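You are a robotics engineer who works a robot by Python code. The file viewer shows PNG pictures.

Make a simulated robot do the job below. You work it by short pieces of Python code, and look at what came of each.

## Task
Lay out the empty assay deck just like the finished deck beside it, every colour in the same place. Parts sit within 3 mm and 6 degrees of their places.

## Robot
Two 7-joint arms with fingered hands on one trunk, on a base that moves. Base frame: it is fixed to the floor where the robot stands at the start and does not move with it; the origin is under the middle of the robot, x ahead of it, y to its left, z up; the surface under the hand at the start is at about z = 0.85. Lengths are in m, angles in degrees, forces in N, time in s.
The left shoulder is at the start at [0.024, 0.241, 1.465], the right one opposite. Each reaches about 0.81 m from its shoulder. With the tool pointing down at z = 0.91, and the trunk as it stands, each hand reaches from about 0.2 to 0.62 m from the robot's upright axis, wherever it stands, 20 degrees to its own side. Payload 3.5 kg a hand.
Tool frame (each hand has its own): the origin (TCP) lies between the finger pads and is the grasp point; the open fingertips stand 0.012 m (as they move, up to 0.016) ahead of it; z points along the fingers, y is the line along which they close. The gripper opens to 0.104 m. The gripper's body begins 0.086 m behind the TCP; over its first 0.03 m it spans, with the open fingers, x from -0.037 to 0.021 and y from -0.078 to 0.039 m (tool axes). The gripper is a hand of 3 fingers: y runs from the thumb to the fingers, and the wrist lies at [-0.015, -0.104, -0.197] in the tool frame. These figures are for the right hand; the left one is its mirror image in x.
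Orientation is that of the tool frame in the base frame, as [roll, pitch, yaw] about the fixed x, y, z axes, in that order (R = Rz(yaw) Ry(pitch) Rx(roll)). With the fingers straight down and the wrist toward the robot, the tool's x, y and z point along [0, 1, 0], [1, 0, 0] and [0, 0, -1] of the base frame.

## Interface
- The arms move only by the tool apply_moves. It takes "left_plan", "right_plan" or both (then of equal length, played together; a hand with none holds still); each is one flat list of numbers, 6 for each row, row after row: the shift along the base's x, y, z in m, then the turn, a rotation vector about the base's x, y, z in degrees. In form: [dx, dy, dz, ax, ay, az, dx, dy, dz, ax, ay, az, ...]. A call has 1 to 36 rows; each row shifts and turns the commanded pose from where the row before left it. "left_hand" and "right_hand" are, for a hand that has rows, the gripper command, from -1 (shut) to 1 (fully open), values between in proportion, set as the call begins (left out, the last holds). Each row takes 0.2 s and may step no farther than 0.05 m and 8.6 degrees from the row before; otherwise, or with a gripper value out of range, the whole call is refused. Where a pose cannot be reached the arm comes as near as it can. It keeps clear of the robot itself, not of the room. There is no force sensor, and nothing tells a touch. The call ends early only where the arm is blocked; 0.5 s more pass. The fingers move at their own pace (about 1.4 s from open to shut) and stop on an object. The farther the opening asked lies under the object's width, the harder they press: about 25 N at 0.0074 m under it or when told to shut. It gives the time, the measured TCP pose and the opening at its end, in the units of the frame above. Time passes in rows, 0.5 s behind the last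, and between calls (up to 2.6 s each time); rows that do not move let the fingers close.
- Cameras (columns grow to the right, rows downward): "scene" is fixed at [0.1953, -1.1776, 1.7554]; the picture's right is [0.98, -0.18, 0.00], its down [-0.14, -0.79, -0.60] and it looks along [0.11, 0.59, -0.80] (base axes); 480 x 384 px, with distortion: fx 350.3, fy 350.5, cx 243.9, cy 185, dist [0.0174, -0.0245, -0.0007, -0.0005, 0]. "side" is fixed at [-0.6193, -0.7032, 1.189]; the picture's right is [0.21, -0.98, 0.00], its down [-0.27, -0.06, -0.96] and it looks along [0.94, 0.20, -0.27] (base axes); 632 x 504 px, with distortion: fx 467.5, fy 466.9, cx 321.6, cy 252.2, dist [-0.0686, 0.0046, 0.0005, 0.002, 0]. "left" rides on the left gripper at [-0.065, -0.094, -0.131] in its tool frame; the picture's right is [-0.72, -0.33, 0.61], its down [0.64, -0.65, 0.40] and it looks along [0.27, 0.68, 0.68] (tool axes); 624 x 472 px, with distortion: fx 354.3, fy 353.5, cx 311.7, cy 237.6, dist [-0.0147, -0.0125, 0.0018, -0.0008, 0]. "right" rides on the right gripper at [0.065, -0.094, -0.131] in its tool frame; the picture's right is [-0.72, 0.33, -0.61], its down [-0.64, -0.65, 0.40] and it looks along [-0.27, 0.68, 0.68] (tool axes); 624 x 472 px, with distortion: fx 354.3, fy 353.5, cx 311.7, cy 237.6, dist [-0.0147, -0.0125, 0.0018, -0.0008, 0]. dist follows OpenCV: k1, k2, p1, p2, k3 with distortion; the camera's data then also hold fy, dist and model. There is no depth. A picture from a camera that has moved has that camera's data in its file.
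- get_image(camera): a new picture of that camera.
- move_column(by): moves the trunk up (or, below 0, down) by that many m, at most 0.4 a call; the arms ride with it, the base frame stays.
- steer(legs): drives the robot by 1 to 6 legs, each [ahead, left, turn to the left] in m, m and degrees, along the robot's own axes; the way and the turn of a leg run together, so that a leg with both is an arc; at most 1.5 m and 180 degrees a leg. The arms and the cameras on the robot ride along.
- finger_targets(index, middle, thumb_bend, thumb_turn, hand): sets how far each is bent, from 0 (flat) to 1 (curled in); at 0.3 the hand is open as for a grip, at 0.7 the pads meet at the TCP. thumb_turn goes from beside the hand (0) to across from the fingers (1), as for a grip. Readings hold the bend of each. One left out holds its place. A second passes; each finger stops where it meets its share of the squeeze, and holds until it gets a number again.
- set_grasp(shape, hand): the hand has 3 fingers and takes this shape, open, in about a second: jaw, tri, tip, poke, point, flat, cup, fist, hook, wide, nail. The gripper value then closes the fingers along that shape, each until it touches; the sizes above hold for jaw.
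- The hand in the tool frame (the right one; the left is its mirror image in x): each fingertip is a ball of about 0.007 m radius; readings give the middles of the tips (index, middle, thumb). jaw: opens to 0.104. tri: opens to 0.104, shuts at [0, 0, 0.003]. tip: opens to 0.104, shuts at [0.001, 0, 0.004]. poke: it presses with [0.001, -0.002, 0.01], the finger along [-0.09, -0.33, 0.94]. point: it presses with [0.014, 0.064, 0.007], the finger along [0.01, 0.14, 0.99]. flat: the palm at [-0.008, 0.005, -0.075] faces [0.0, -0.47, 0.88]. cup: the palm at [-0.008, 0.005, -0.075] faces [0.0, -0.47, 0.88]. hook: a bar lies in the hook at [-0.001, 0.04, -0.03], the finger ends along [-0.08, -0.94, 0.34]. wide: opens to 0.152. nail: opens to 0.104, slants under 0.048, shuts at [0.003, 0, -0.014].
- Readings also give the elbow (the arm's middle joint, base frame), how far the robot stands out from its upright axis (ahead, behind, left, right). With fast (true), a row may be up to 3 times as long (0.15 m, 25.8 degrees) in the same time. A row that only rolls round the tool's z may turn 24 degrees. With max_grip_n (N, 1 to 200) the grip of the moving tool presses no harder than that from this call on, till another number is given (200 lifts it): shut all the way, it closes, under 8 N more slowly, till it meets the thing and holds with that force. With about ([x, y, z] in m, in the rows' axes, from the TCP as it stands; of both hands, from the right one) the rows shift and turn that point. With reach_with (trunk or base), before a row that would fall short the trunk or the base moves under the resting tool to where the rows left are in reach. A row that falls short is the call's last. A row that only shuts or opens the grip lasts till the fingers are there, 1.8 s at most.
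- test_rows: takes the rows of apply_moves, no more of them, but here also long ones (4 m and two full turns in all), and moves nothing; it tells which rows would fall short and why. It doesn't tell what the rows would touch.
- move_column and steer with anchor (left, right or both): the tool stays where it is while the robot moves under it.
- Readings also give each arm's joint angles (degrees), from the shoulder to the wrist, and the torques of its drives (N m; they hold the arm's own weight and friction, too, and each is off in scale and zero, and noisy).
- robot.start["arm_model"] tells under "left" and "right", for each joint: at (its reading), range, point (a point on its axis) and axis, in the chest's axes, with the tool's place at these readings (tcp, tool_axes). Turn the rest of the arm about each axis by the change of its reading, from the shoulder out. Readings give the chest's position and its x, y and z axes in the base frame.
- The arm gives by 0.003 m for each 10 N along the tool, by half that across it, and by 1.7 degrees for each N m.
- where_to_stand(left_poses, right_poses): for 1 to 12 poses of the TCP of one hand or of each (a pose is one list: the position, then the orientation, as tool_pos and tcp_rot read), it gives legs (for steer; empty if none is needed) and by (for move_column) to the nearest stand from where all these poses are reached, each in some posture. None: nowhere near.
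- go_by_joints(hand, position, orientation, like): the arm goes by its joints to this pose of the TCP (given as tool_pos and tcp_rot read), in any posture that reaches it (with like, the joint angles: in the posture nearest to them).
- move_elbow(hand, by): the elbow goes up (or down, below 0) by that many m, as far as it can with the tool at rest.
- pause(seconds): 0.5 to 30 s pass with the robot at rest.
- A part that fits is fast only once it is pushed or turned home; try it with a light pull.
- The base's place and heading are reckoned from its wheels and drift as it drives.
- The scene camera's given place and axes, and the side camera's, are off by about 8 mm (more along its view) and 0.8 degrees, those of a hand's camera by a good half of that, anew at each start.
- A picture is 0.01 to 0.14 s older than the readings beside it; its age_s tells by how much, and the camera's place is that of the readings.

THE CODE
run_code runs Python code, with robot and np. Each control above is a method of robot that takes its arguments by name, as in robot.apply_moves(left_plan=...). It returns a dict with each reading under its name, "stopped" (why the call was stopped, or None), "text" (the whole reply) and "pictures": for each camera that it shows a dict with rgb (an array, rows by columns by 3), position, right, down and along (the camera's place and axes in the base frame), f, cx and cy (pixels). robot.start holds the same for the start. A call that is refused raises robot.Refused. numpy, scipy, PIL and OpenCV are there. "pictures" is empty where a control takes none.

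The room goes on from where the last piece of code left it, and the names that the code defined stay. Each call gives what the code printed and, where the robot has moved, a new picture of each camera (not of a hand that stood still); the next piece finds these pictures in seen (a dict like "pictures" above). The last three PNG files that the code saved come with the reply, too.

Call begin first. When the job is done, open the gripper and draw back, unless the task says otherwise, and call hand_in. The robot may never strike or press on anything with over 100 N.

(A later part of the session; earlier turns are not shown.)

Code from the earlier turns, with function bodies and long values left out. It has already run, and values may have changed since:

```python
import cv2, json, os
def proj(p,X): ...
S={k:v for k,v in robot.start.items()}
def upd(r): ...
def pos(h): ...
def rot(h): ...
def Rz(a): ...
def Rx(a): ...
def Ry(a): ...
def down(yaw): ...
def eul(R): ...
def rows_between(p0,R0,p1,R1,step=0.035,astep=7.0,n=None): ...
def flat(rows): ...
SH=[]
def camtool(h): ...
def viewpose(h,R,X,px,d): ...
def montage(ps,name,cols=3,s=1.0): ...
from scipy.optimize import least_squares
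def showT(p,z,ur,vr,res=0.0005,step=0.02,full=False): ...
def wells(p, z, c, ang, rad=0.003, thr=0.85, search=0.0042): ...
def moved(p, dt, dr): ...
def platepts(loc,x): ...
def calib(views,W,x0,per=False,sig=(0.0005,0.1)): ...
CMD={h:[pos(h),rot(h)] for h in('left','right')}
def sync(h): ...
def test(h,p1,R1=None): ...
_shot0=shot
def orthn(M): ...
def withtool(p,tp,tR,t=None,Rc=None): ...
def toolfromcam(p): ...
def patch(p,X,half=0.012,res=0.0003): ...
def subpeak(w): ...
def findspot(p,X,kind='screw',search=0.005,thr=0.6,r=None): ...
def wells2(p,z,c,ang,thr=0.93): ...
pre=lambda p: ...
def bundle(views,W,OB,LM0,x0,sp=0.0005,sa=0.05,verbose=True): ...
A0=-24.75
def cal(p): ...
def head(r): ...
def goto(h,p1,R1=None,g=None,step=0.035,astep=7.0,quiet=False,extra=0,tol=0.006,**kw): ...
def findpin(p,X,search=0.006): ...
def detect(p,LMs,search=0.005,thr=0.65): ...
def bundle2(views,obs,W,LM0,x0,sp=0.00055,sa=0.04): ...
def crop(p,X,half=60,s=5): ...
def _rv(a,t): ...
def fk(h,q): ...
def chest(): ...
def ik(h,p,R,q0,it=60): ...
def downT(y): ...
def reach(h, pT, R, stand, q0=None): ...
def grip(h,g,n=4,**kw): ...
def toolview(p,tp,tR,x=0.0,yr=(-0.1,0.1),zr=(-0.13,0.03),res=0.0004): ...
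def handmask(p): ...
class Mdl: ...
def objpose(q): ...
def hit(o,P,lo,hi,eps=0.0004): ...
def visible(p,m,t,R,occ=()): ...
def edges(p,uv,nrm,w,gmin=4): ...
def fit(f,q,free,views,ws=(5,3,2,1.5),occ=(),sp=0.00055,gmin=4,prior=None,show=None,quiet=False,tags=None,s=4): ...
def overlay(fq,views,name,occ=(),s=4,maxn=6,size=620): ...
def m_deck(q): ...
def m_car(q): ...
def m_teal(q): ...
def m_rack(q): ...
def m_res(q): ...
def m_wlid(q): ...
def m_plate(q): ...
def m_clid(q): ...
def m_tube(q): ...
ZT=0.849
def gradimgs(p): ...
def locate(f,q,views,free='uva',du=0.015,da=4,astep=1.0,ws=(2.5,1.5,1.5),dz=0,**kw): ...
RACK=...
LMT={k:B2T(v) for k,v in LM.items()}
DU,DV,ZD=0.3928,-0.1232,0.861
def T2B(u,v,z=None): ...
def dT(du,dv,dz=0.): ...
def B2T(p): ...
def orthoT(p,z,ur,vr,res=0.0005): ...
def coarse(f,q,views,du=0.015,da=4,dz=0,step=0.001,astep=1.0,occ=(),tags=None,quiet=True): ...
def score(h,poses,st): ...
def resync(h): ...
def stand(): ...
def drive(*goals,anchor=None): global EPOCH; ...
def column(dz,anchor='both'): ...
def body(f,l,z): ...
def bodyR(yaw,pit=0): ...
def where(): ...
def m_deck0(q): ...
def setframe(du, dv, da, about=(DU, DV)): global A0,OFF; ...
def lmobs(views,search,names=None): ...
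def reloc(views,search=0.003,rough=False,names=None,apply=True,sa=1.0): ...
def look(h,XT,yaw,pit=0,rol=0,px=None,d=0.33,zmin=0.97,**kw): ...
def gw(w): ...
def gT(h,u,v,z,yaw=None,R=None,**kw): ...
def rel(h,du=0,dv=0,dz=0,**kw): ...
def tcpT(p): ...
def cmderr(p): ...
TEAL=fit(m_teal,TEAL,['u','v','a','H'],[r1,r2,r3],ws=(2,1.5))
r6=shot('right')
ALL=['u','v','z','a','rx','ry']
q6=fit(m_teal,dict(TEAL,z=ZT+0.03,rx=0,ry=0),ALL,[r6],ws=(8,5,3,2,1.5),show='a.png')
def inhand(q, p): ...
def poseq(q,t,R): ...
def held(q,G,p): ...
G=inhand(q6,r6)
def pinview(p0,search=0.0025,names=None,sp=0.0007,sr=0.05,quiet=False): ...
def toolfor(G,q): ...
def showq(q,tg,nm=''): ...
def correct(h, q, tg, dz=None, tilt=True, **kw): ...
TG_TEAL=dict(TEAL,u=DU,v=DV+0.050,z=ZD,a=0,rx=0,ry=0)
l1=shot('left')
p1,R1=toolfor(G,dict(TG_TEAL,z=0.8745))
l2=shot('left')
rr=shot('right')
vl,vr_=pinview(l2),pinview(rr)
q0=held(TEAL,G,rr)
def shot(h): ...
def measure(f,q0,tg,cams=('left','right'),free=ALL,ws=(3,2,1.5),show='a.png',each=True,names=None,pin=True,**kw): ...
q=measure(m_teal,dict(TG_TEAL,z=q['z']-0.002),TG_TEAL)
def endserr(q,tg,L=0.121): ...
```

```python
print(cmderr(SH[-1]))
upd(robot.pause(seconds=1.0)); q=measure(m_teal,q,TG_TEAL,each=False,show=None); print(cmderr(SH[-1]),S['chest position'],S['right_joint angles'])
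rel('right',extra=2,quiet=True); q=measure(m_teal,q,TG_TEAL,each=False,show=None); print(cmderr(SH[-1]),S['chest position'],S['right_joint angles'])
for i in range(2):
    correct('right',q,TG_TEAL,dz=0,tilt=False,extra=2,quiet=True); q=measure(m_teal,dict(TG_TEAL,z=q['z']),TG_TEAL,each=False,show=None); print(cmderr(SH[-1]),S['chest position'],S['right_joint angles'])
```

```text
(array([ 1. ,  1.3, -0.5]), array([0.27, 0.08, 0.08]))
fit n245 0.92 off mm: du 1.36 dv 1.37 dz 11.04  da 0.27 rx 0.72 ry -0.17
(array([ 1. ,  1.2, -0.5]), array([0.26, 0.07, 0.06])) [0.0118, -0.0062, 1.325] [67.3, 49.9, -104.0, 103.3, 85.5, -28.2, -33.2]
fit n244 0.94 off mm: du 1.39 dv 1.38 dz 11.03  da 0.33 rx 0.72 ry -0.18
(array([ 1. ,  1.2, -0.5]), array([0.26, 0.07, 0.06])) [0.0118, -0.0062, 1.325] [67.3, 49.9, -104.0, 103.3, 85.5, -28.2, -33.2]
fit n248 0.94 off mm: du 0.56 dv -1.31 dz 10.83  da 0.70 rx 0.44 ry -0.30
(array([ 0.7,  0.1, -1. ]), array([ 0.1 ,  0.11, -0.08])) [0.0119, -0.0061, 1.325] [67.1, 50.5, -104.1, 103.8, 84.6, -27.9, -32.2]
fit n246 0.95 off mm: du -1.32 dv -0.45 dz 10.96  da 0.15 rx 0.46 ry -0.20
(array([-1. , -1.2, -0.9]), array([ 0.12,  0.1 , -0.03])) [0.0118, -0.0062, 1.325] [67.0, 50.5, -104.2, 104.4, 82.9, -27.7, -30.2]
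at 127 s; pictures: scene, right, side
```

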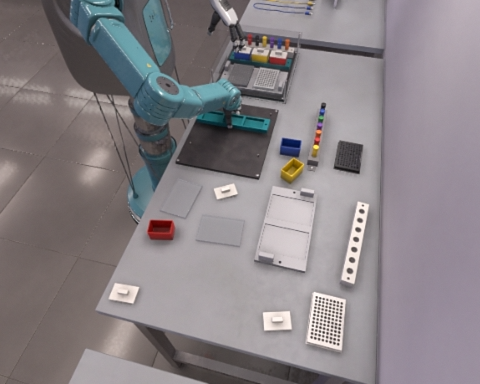

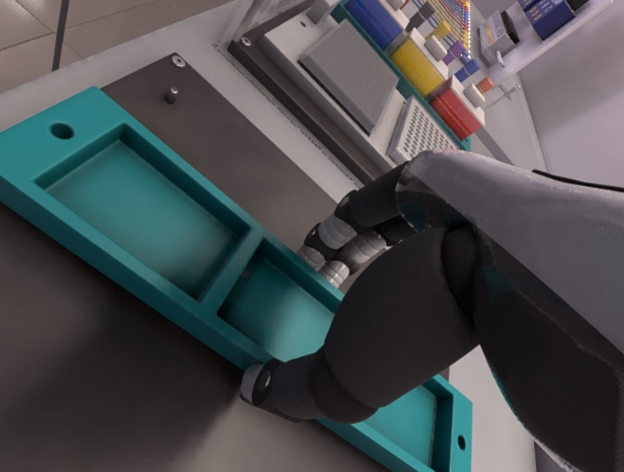

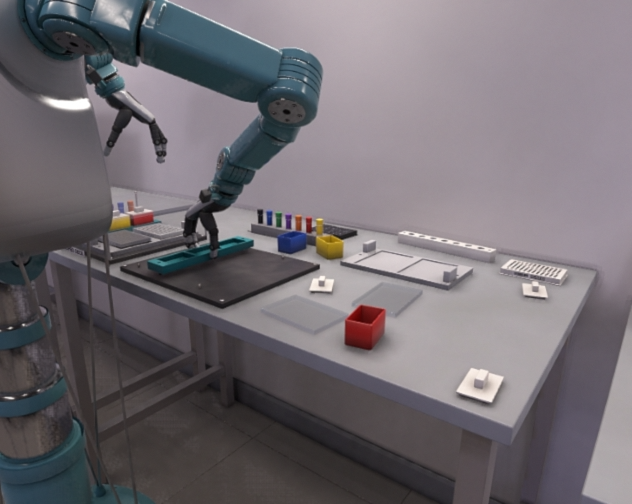

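```python
def reapproach(h,q,tg,z,up=0.012,gain=1.0,tilt=False):
    t0,R0=objpose(q); tg=dict(tg,z=z); tg['a']=q['a']+(tg['a']-q['a']+90)%180-90
    tg['u']=q['u']+gain*(tg['u']-q['u']); tg['v']=q['v']+gain*(tg['v']-q['v'])
    tg['rx'],tg['ry']=(0,0) if tilt else (q.get('rx',0),q.get('ry',0))
    t1,R1=objpose(tg); dR=R1*R0.inv(); p0,Rr=CMD[h]; p1=t1+dR.apply(p0-t0); Rn=dR*Rr
    rows=rows_between(p0,Rr,p1+[0,0,up],Rn,step=0.012,astep=3)+rows_between(p1+[0,0,up],Rn,p1,Rn,step=0.006)
    r=upd(robot.apply_moves(**{h+'_plan':flat(rows)})); CMD[h]=[p1,Rn]
    if r['stopped'] or 'short' in r['text']: print('!!',head(r)); sync(h)
    return tg
for i in range(4):
    tg=reapproach('right',q,TG_TEAL,0.872,gain=0.5 if i==0 else 1,tilt=(i==0))
    q=measure(m_teal,dict(tg,rx=0,ry=0),TG_TEAL,each=False,show=None); print(cmderr(SH[-1]),S['right_joint angles'],endserr(q,TG_TEAL))
    if endserr(q,TG_TEAL)<0.0009:
        rel('right',dz=-0.007,step=0.0035); q=measure(m_teal,dict(q,z=q['z']-0.006),TG_TEAL,ws=(4,2,1.5)); print(cmderr(SH[-1])); break
```

```text
fit n231 0.92 off mm: du 1.04 dv 0.82 dz 10.48  da 0.25 rx 0.02 ry -0.37
(array([ 1.1,  0.5, -1.3]), array([ 0.13, -0.22,  0.25])) [67.1, 50.0, -103.9, 103.9, 82.6, -28.3, -29.8] 0.0017071659935670087
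fit n244 0.95 off mm: du -1.59 dv -1.25 dz 12.05  da -0.14 rx -0.02 ry 0.45
(array([-0.1, -1. ,  0.2]), array([ 0.11, -0.21, -0.03])) [67.5, 50.3, -104.9, 104.6, 81.3, -27.6, -28.0] 0.0022183732863364715
fit n236 0.92 off mm: du -0.11 dv 0.27 dz 10.92  da -1.26 rx 0.15 ry 0.64
(array([ 0.5, -0.1,  0.1]), array([ 0.2 , -0.16, -0.18])) [67.2, 50.0, -104.5, 103.9, 82.0, -27.8, -28.8] 0.002940842622124043
fit n241 0.93 off mm: du 0.80 dv 0.36 dz 10.84  da 0.30 rx 0.18 ry 0.60
(array([ 1.9,  0.3, -0.4]), array([ 0.19, -0.28,  0.17])) [67.1, 49.7, -104.0, 103.1, 84.8, -28.5, -32.8] 0.0012805955104447622
at 132 s; pictures: scene, right, side
```

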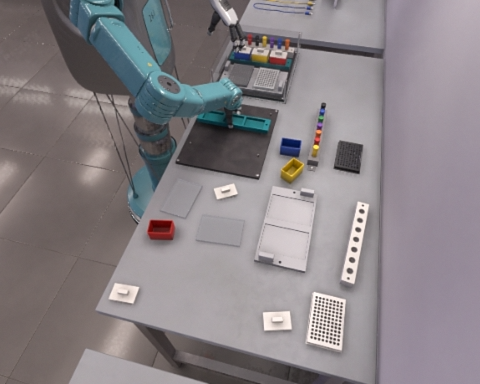

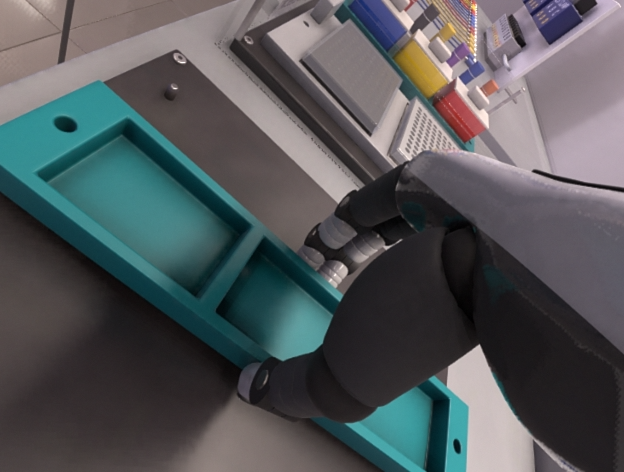

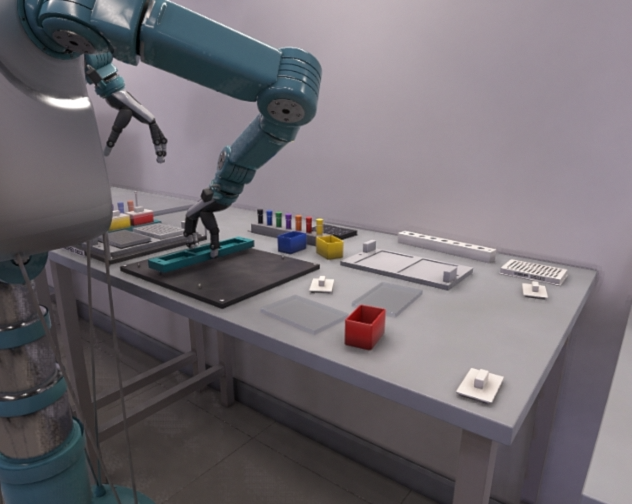

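```python
rel('right',du=-0.0003,dz=-0.006,step=0.002); q=measure(m_teal,dict(q,z=q['z']-0.005),TG_TEAL,ws=(4,2,1.5)); print(cmderr(SH[-1]),S['right_joint torques'])
```

```text
right err mm [-0.5 -1.4 -1. ] deg [ 0.08 -0.13  0.12] w 0.0448
  left n120 0.98 off mm: du 0.41 dv 0.34 dz 4.41  da -0.01 rx -0.15 ry 0.32
  right n118 0.89 off mm: du 0.60 dv 0.09 dz 4.78  da 0.03 rx 0.25 ry 0.18
fit n239 0.93 off mm: du 0.51 dv 0.25 dz 4.52  da 0.03 rx 0.22 ry 0.18
(array([ 0.8, -0.5, -0.2]), array([ 0.26, -0.19,  0.08])) [9.76, 0.52, 4.34, 1.42, 0.2, 0.84, 0.02]
at 133 s; pictures: scene, right, side, a.png
```

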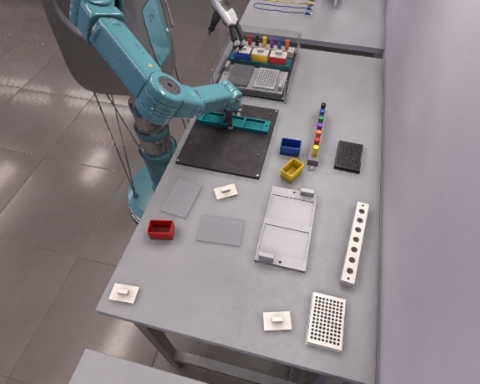

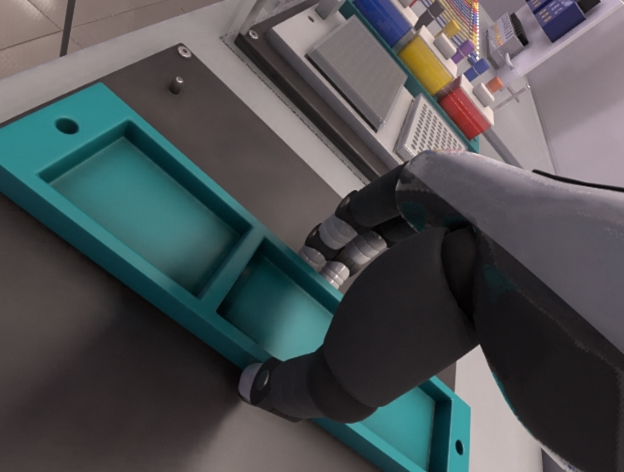

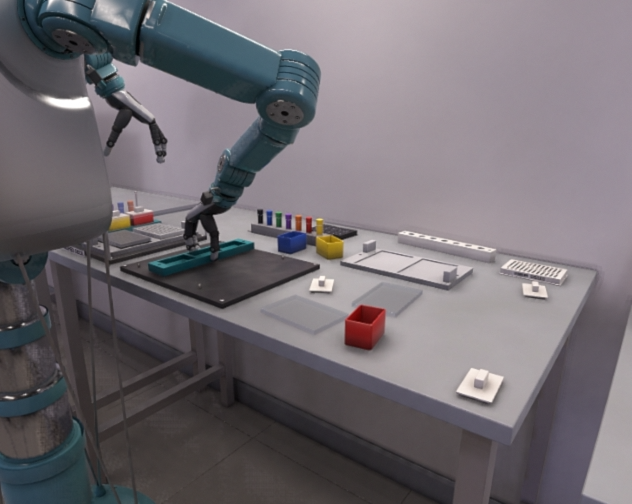

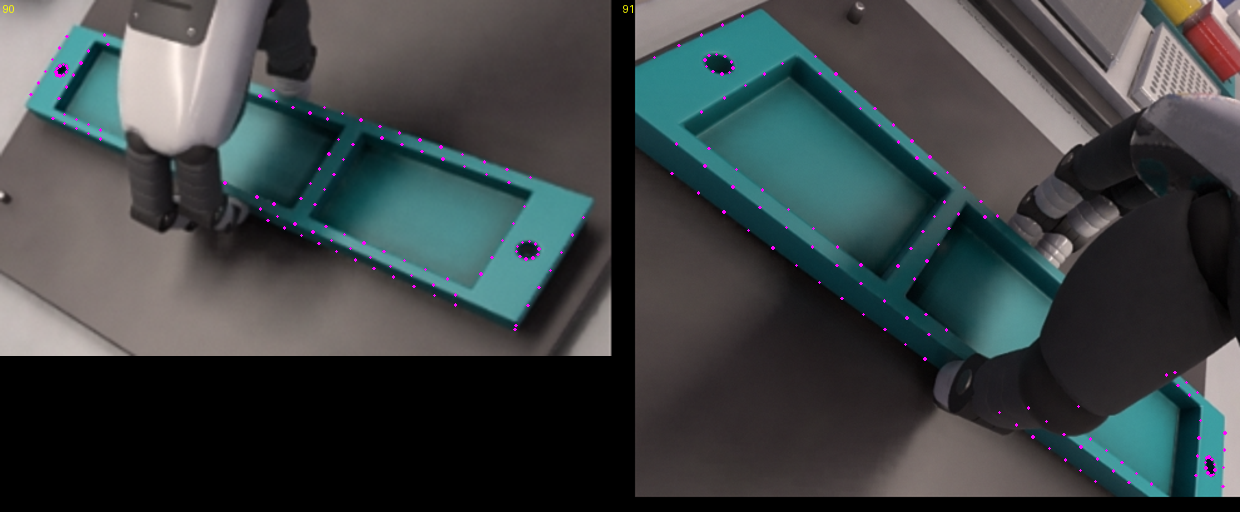

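```python
rel('right',dz=-0.0055,step=0.002); q=measure(m_teal,dict(q,z=ZD),TG_TEAL,each=False,show=None); print(cmderr(SH[-1]))
grip('right',gw(0.072),5); print(S['right_grip_width'])
rel('right',dz=0.07,step=0.02)
q=measure(m_teal,dict(q,z=ZD),TG_TEAL); TEALF=q
```

```text
right err mm [ 0.4 -1.   1.1] deg [ 0.08 -0.13  0.12] w 0.0448
fit n239 0.95 off mm: du 0.53 dv 0.03 dz 0.48  da 0.15 rx 0.26 ry -0.03
(array([ 0.8, -0.3,  1.1]), array([ 0.21, -0.2 ,  0.12]))
0.0741
right err mm [-0.2 -1.4 -0.9] deg [ 0.   -0.31  0.02] w 0.0741
  left n119 0.96 off mm: du 0.33 dv -0.13 dz 0.15  da 0.17 rx -0.64 ry -0.09
  right n134 0.95 off mm: du 0.55 dv -0.17 dz 0.68  da 0.14 rx 0.30 ry -0.01
fit n253 0.95 off mm: du 0.41 dv -0.05 dz 0.51  da 0.13 rx 0.13 ry -0.05
at 137 s; pictures: scene, right, side, a.png
```

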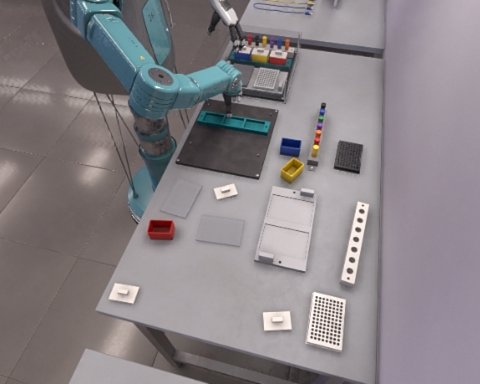

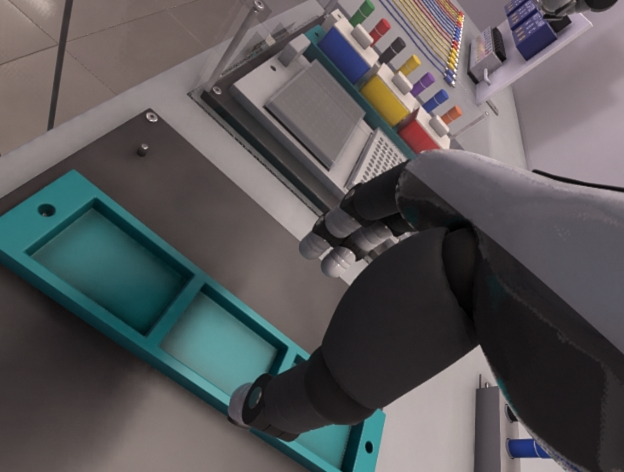

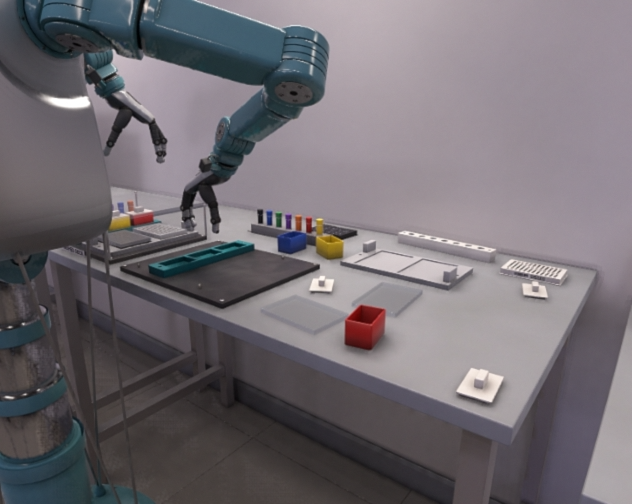

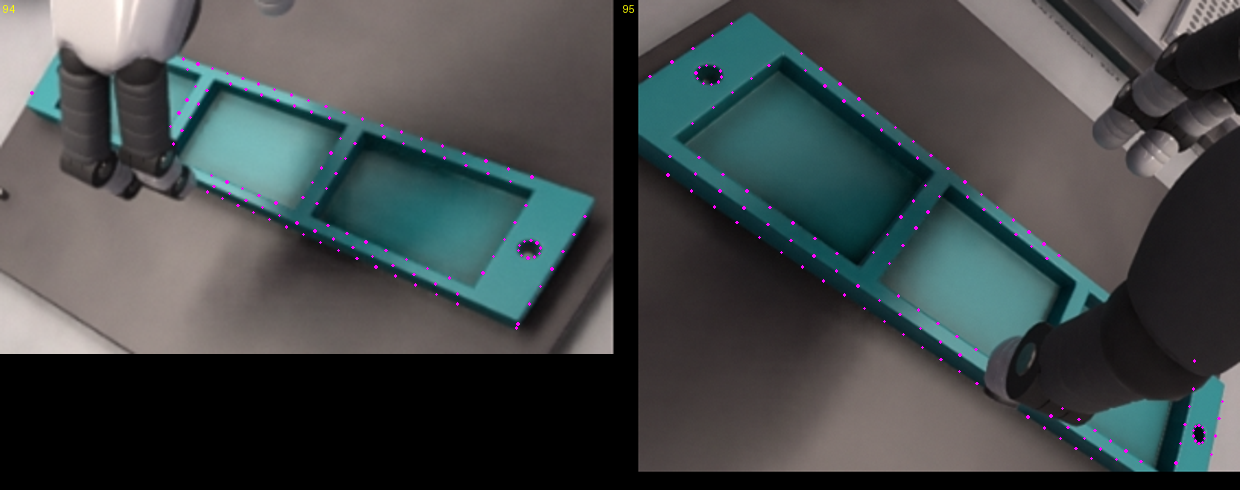

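```python
PR=[((0.849,-0.452,0.88),-6),((0.849,-0.452,1.0),-6),((0.78,-0.452,1.0),-6)]
for st in [(0.0,-0.3,45,-0.2),(0.02,-0.3,50,-0.2),(0.0,-0.3,55,-0.2),(0.02,-0.3,40,-0.25)]: print(st,score('right',PR,st))
gT('right',0.45,-0.15,1.02,60)
goto('right',body(0.42,-0.30,1.05),bodyR(0,-5),g=gw(0.104))
goto('left',body(0.44,0.15,1.10),bodyR(-20,-15))
drive((0.01,-0.30,12)); drive((0.01,-0.30,50)); where()
```

```text
(0.0, -0.3, 45, -0.2) [-44.  21.  55.]
(0.02, -0.3, 50, -0.2) [24. 40. 55.]
(0.0, -0.3, 55, -0.2) [17. 35. 49.]
(0.02, -0.3, 40, -0.25) [15. 27. 51.]
right err mm [ 1.5 -0.2 -1.6] deg [ 0.08  0.06 -0.14] w 0.0741
right err mm [ 2.1 -0.6 -0.7] deg [0.12 0.08 0.  ] w 0.1027
left err mm [-1.2 -2.1  0.7] deg [ 0.28  0.06 -0.1 ] w 0.1037
stand [ 1.0000e-02 -2.9800e-01  1.1557e+01 -1.3700e-01] 
stand [ 1.3000e-02 -3.0300e-01  5.0357e+01 -1.3700e-01] 
left [0.178  0.1259 1.1014] yaw 30.4 [57.0, 54.5, -64.9, 136.5, 29.1, -71.3, 58.8] elbow [-0.22  0.15  1.22] w 0.1037
right [ 0.513  -0.1747  1.0504] yaw 50.7 [73.9, 78.3, -90.2, 133.1, 34.2, -59.6, 71.0] elbow [ 0.5  -0.55  1.3 ] w 0.1027
at 147 s; pictures: scene, right, left, side
```

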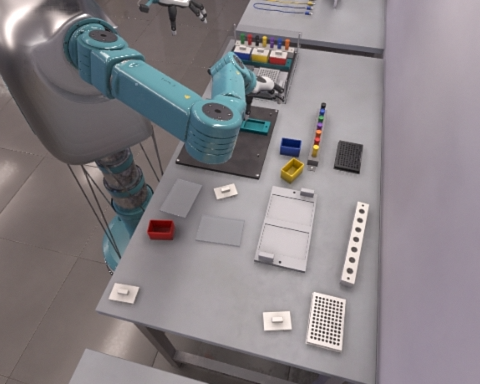

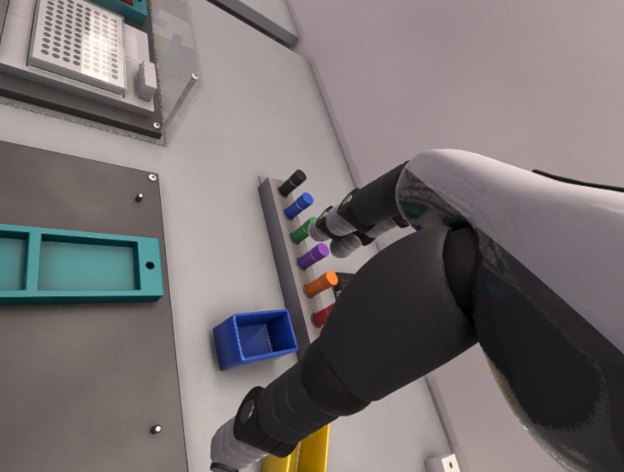

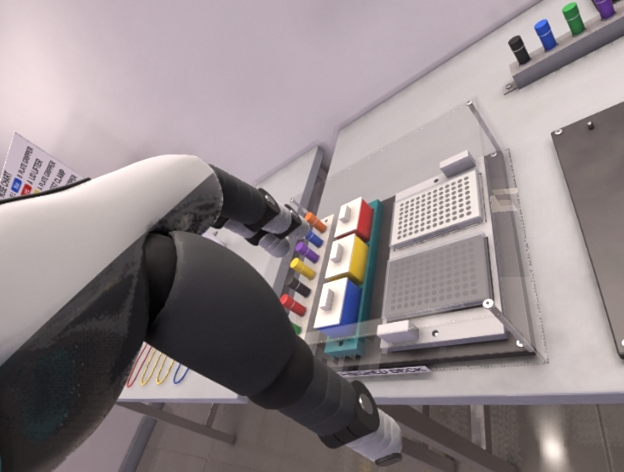

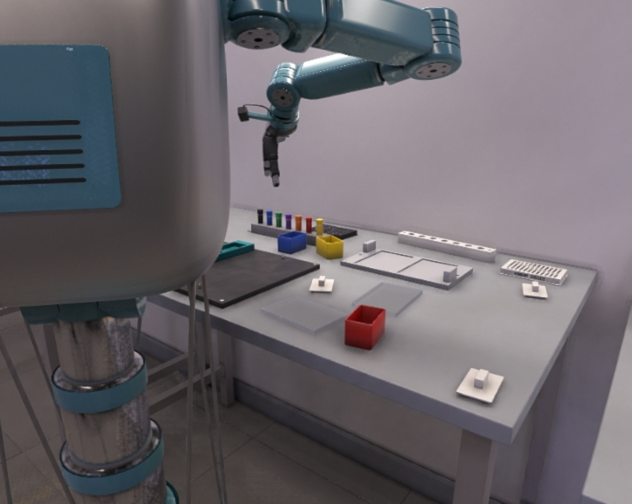

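```python
reloc(SH[-2:],rough=True)
gT('right',0.66,-0.40,1.05,R=downT(10)*Rx(5))
column(-0.21)
r1=look('right',(0.849,-0.452,0.87),20,10,px=(190,230),d=0.36)
r2=look('right',(0.849,-0.452,0.87),-15,10,px=(190,200),d=0.35)
vs=[r for r in (r1,r2) if r]
RACK=locate(m_rack,dict(RACK,H=0.029),vs,['u','v','a','H','W'],du=0.008,da=1,show='a.png')
montage([showT(cal(r),ZT,(0.78,0.96),(-0.62,-0.28),0.0004,step=0.01) for r in vs],'b.png',cols=2)
where()
```

```text
rough -0.0015 0.0 0.5
reloc [ 0.44 -0.82  0.14] +- [0.49 0.47 0.06] 0cNR:0.2 0pF1:0.3 1fFR:0.4 1eFL:0.0 1pF1:0.0 1pF3:0.1 e [ 0.1 -0.4  0.4 -0.1  0.4  0.4]
right err mm [ 1.4 -1.   0.1] deg [-0.12  0.34 -0.09] w 0.1027
stand [ 1.2000e-02 -2.9800e-01  4.9612e+01 -2.0700e-01] 
u=851.57(0.55) v=-452.95(0.44) a=83.95(0.03) H=27.18(0.27) W=33.73(0.07) | n=365/384 in=0.98 med=0.18 emax=0.8
left [0.182  0.1293 1.1001] yaw 29.8 [69.1, 53.8, -57.3, 141.3, 43.9, -81.9, 58.3] elbow [-0.19  0.19  1.18] w 0.1037
right [ 0.741  -0.5055  1.0359] yaw -15.3 [74.3, 105.6, -76.0, 90.9, 72.9, -66.9, 56.8] elbow [ 0.43 -0.64  1.28] w 0.1027
at 154 s; pictures: scene, right, side, a.png, b.png
```

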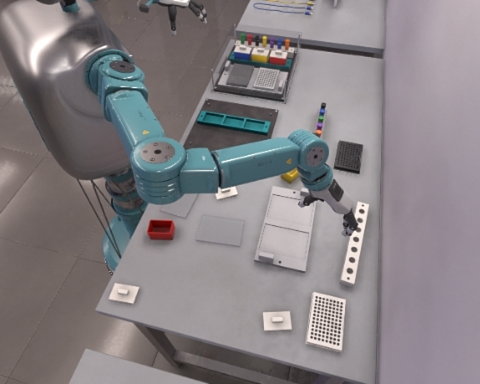

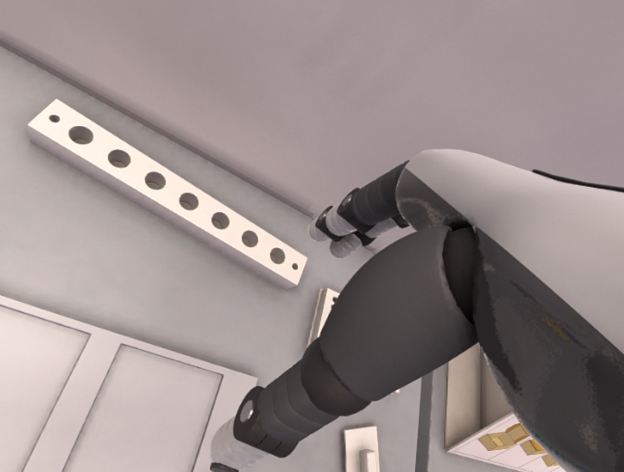

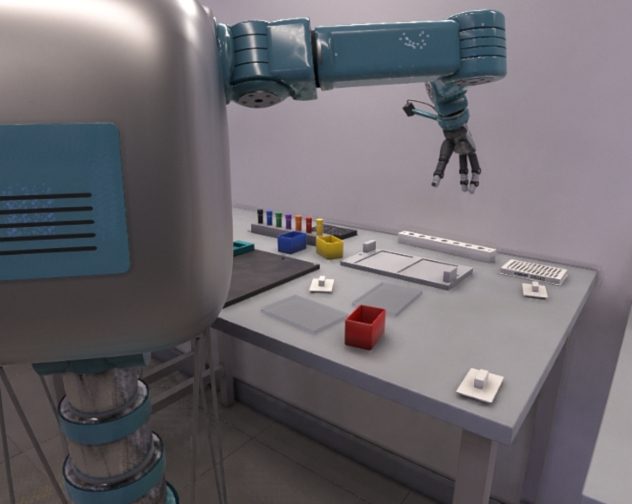

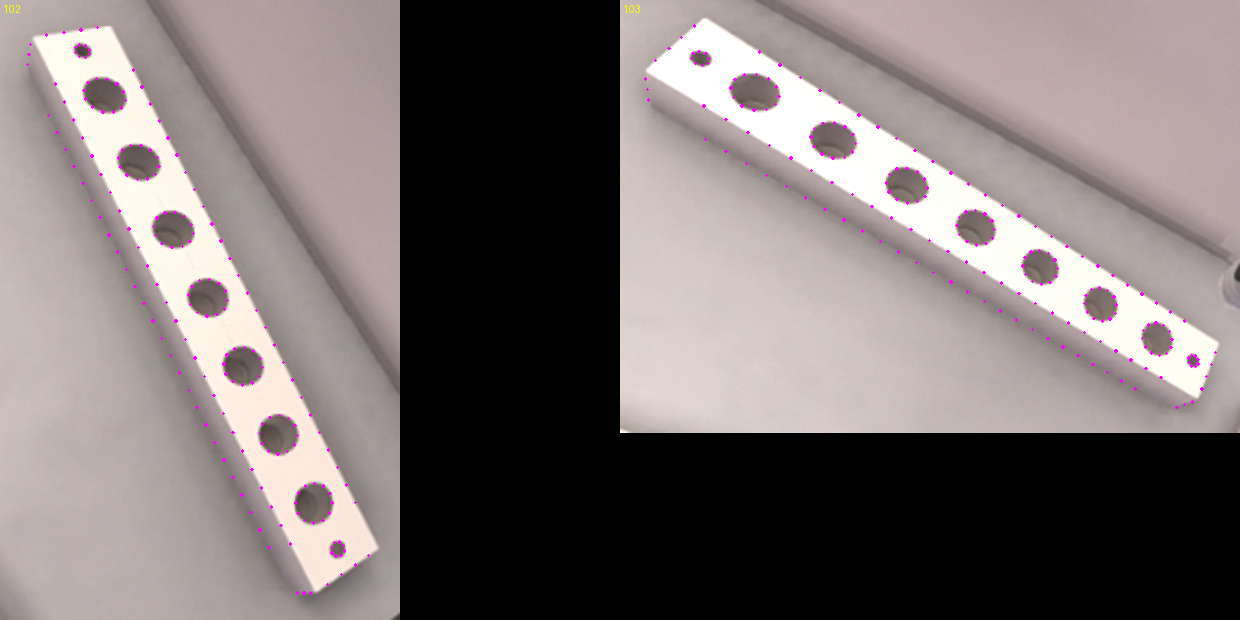

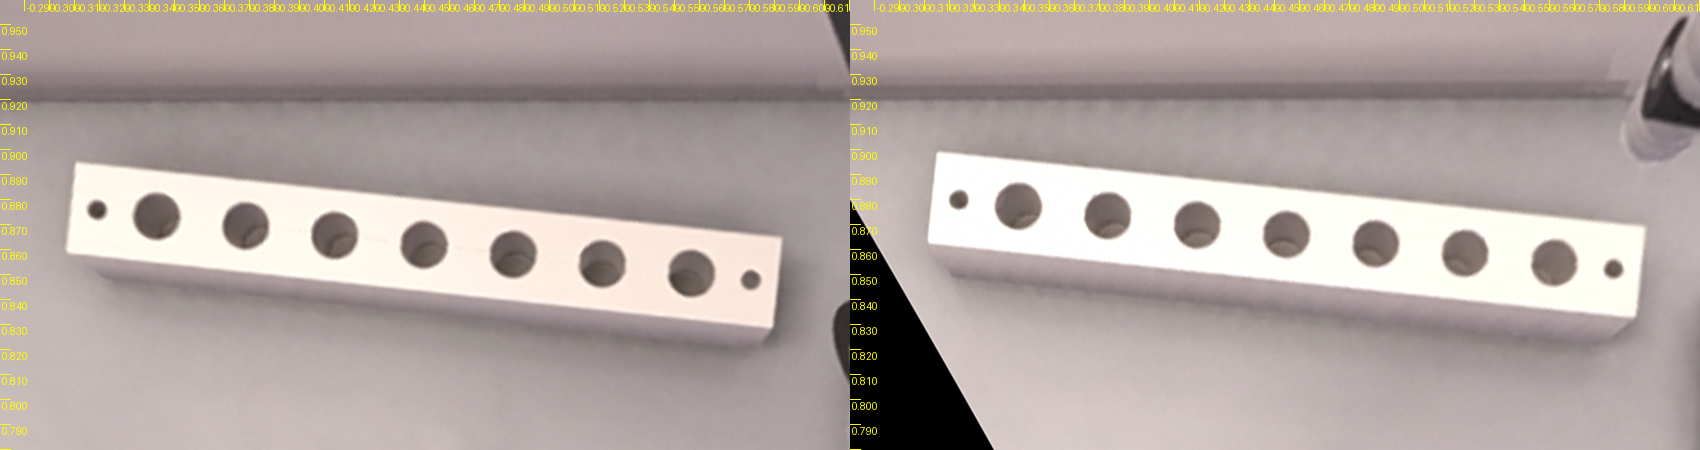

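```python
q=RACK; yaw=q['a']-90
print(test('right',T2B(q['u'],q['v'],0.869),downT(yaw)))
grip('right',gw(0.050),6)
r=gT('right',q['u']-0.02,q['v'],0.94,yaw,extra=1); 
r=gT('right',q['u'],q['v']-0.001,0.905,yaw,step=0.015,extra=1); r3=shot('right'); print(cmderr(r3))
RACK=fit(m_rack,RACK,['u','v','a','H'],[r1,r2,r3],ws=(2,1.5)); q=RACK
if not r['bad']:
    r=gT('right',q['u'],q['v']-0.001,ZT+0.020,yaw,step=0.012,extra=1); r4=shot('right'); print(cmderr(r4))
    r=grip('right',-1,4); print(S['right_grip_width'],S['right_fingertips'],head(r))
    rel('right',du=-0.005,dz=0.03,step=0.008,extra=1); r6=shot('right'); print(cmderr(r6))
    q6=fit(m_rack,dict(RACK,u=q['u']-0.005,z=ZT+0.03,rx=0,ry=0),ALL+['H'],[r6],ws=(8,5,3,2,1.5),show='a.png')
    montage([r3,r4,r6],'b.png',cols=3)
```

```text
every row is in reach
right err mm [ 0.8  0.1 -2.1] deg [ 0.25 -0.37 -0.04] w 0.0496
right err mm [ 0.3 -0.1  0.8] deg [ 0.25 -0.37 -0.04] w 0.0496
(array([ 0.7, -0. , -0.4]), array([ 0.38, -0.2 , -0.04]))
u=851.66(0.39) v=-453.15(0.35) a=83.94(0.02) H=27.04(0.17) | n=491/533 in=0.92 med=0.22 emax=0.8
right err mm [-0.5  1.1 -0.4] deg [ 0.25 -0.37 -0.04] w 0.0496
(array([-0.6,  0.3, -0. ]), array([ 0.34, -0.19, -0.04]))
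0.0281 [[0.0062, 0.0215, 0.0033], [-0.012, 0.0218, 0.0026], [0.0, -0.0208, 0.0025]] right joints allow a turn about the tool's z of: [50.0, -10.0]
right err mm [-0.5 -1.1  0.6] deg [ 0.3  -0.29 -0.04] w 0.028
(array([0.5, 0.1, 0.5]), array([ 0.24, -0.25, -0.04]))
u=847.31(0.56) v=-454.10(0.55) z=880.75(0.59) a=83.45(0.04) rx=0.55(0.17) ry=0.40(0.05) H=26.56(0.17) | n=131/140 in=0.76 med=0.15 emax=0.0
at 163 s; pictures: scene, right, side, a.png, b.png
```

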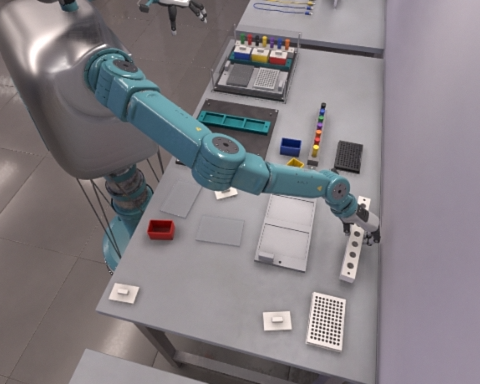

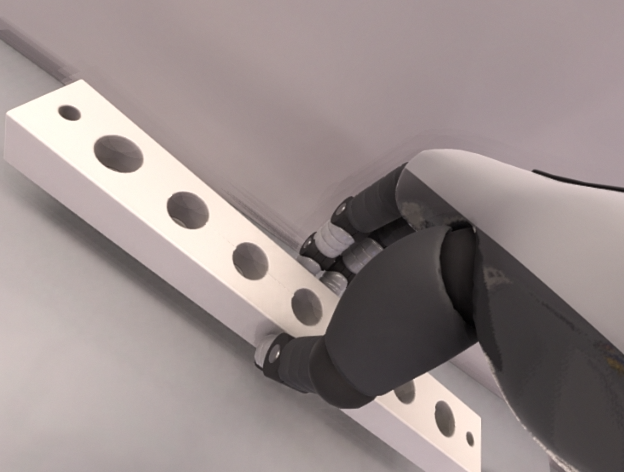

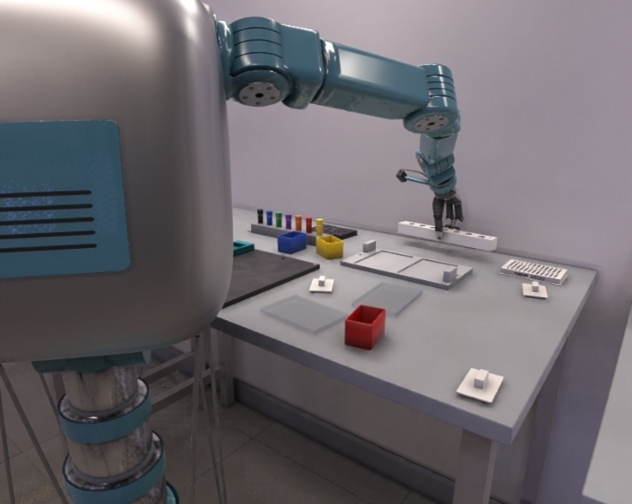

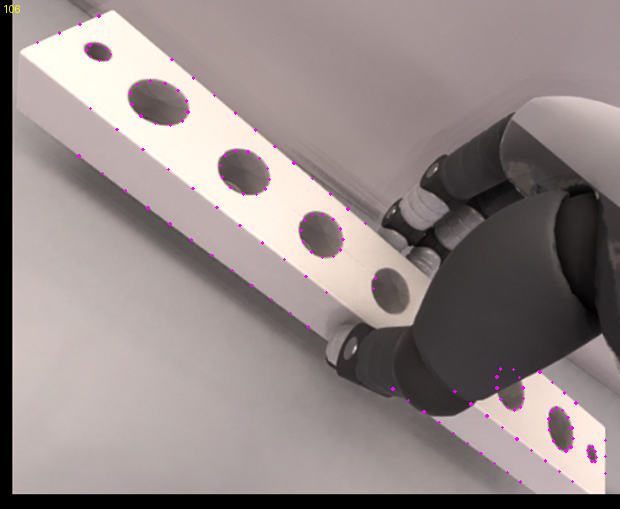

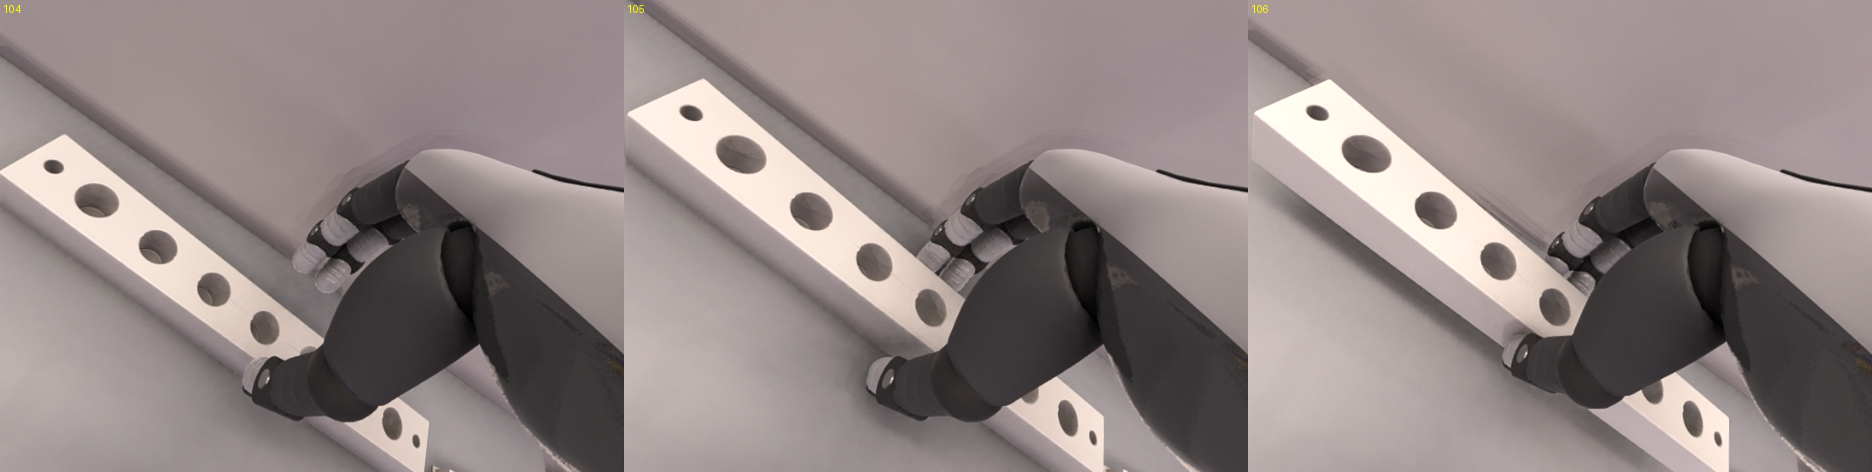

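```python
q6=fit(m_rack,q6,ALL+['H','W','R','r'],[r6],ws=(2,1.5,1.5)); RACK.update({k:q6[k] for k in('H','W','R','r')})
G=inhand(q6,r6); print(np.round(G[0]*1000,1),eul(G[1]))
gT('right',0.78,-0.45,1.00,-6,step=0.025)
gT('right',0.60,-0.28,1.01,60)
column(-0.14)
goto('right',body(0.47,-0.2,1.01),bodyR(55))
drive((0.0,-0.30,14),(0.0,0.02,14)); where()
l1=look('left',(0.385,-0.03,0.865),-20,10,0,px=(470,190),d=0.42,zmin=1.04)
rr=shot('right'); reloc([l1,rr],rough=True); where()
```

```text
u=847.41(0.58) v=-453.78(0.55) z=880.63(0.72) a=83.36(0.03) rx=0.80(0.43) ry=0.55(0.04) H=26.52(0.45) W=33.85(0.20) R=8.67(0.04) r=3.53(0.05) | n=135/141 in=0.96 med=0.09 emax=0.0
[-0.6 -0.1 18.8] [-178.98, -0.81, 0.55]
right err mm [-0.6 -0.5  0.1] deg [ 0.11 -0.41  0.01] w 0.028
right err mm [-0.4  1.7 -3. ] deg [ 0.26 -0.18  0.31] w 0.0266
stand [ 1.2000e-02 -2.9800e-01  4.9612e+01 -1.4500e-01] 
right err mm [-0.2  2.7 -2.6] deg [0.03 0.2  0.  ] w 0.0275
stand [ 1.0000e-03  2.2000e-02  1.3812e+01 -1.4400e-01] 
left [0.389  0.2671 1.1003] yaw -6.4 [58.0, 54.4, -64.2, 137.0, 30.3, -72.4, 58.6] elbow [0.09 0.53 1.22] w 0.1037
right [ 0.5037 -0.0611  1.0071] yaw 68.4 [73.6, 56.9, -86.4, 104.1, 82.2, -44.0, -9.4] elbow [ 0.33 -0.39  1.26] w 0.0274
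rough 0.0015 0.0 -0.5
reloc [0.07 2.1  0.09] +- [0.52 0.51 0.05] 0eFL:0.1 0cNR:0.1 0eNL:0.0 0pN1:0.2 0pF1:0.1 0pF2:2.9 0pF3:0.1 1fFR:2.7 1pF1:4.8 e [-0.2  0.7  0.1  0.2 -0.7  0.1]
left [0.3242 0.1114 1.099 ] yaw -19.5 [69.9, 21.0, -70.1, 127.9, 53.7, -99.7, 60.4] elbow [0.22 0.41 1.22] w 0.1037
right [ 0.5018 -0.0627  1.0071] yaw 68.8 [73.7, 56.9, -86.3, 104.2, 82.3, -44.1, -9.3] elbow [ 0.33 -0.39  1.26] w 0.0274
at 177 s; pictures: scene, right, left, side
```

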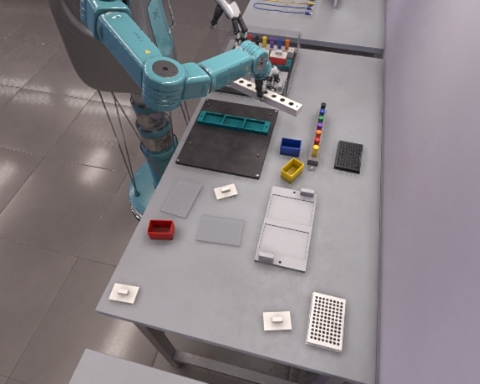

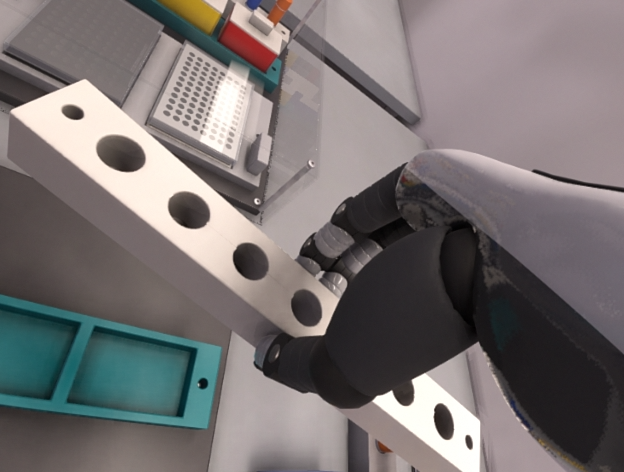

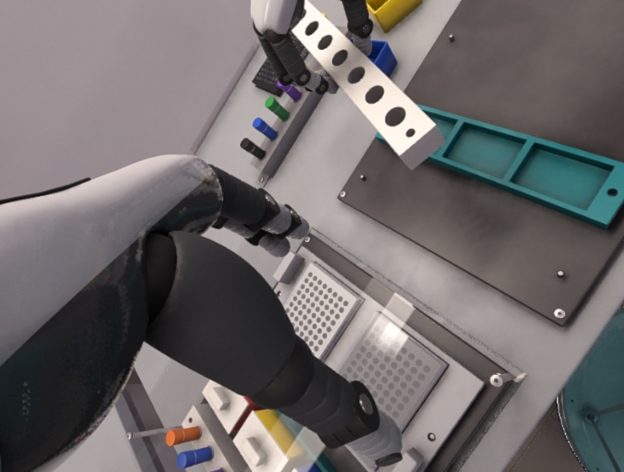

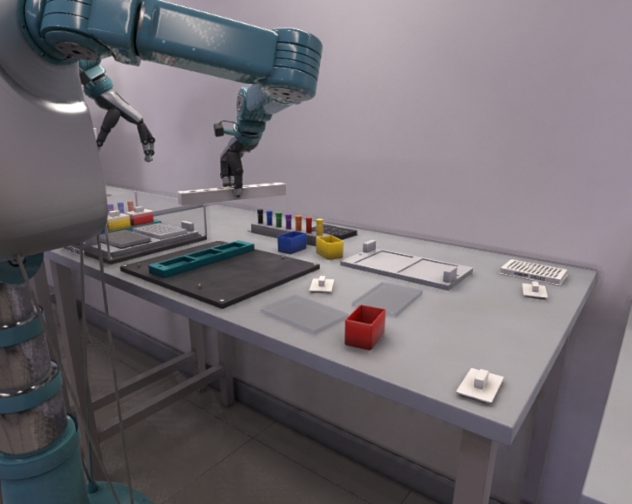

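```python
for k in('pF2','pN2'): LMT.pop(k)
rel('left',du=0.02,dv=0.035,dz=-0.01)
rr=shot('right'); q6=fit(m_rack,held(dict(RACK,a=160),G,rr),ALL,[rr],ws=(4,2,1.5)); G=inhand(q6,rr); print(np.round(G[0]*1000,1),eul(G[1]))
TG_RACK=dict(RACK,u=DU,v=DV+0.130,z=ZD,a=180,rx=0,ry=0)
p1,R1=toolfor(G,dict(TG_RACK,v=-0.05,u=0.42,z=0.93)); goto('right',p1,R1)
l1=shot('left'); rr=shot('right'); reloc([l1,rr])
p1,R1=toolfor(G,dict(TG_RACK,z=0.90)); goto('right',p1,R1)
q6=fit(m_rack,held(dict(RACK,a=180),G,shot('right')),ALL,[SH[-1]],ws=(4,2,1.5)); G=inhand(q6,SH[-1]); print(np.round(G[0]*1000,1),eul(G[1]))
p1,R1=toolfor(G,dict(TG_RACK,z=0.8735)); goto('right',p1,R1,step=0.008)
q=measure(m_rack,dict(TG_RACK,z=0.8735),TG_RACK,names=['eFL','eNL','cNR','fNR','fFR','pF3','pN3','eFR','eNR']); print(cmderr(SH[-1]),endserr(q,TG_RACK))
```

```text
left err mm [-0.2  0.1  0.8] deg [ 0.07 -0.21  0.11] w 0.1037
u=502.63(0.55) v=-61.23(0.55) z=987.97(0.55) a=158.58(0.03) rx=1.36(0.12) ry=0.55(0.04) | n=134/141 in=0.97 med=0.09 emax=0.0
[-0.9 -0.2 19.2] [-178.96, -0.62, 0.16]
right err mm [-1.1 -0.5 -0.8] deg [ 0.22  0.1  -0.04] w 0.027
reloc [-0.78 -0.94 -0.07] +- [0.51 0.53 0.06] 0fFR:0.2 0eFL:0.1 0cNR:0.4 0fNR:0.0 0eNL:0.1 0pN1:0.2 0pF1:0.1 1fNR:0.1 e [ 0.5  0.1  0.1 -0.5 -0.1 -0.2]
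right err mm [-1. -1.  2.] deg [ 0.13  0.14 -0.08] w 0.027
u=391.54(0.55) v=5.55(0.55) z=901.73(0.55) a=180.36(0.03) rx=-0.04(0.11) ry=-0.05(0.04) | n=137/142 in=0.98 med=0.11 emax=0.0
[-1.1 -0.3 19.3] [-178.88, -0.64, -0.4]
right err mm [-1.9  0.9 -0. ] deg [ 0.14  0.11 -0.02] w 0.027
  left n125 0.99 off mm: du -1.91 dv 1.78 dz 13.36  da -0.13 rx -1.11 ry -0.25
  right n135 0.97 off mm: du -1.38 dv -0.05 dz 13.67  da -0.17 rx -0.16 ry -0.23
fit n259 0.98 off mm: du -1.64 dv 0.72 dz 13.53  da -0.16 rx -0.29 ry -0.25
(array([-0.9,  0.1,  0.8]), array([0.19, 0.14, 0.03])) 0.001952725252781985
at 181 s; pictures: scene, right, left, side, a.png
```

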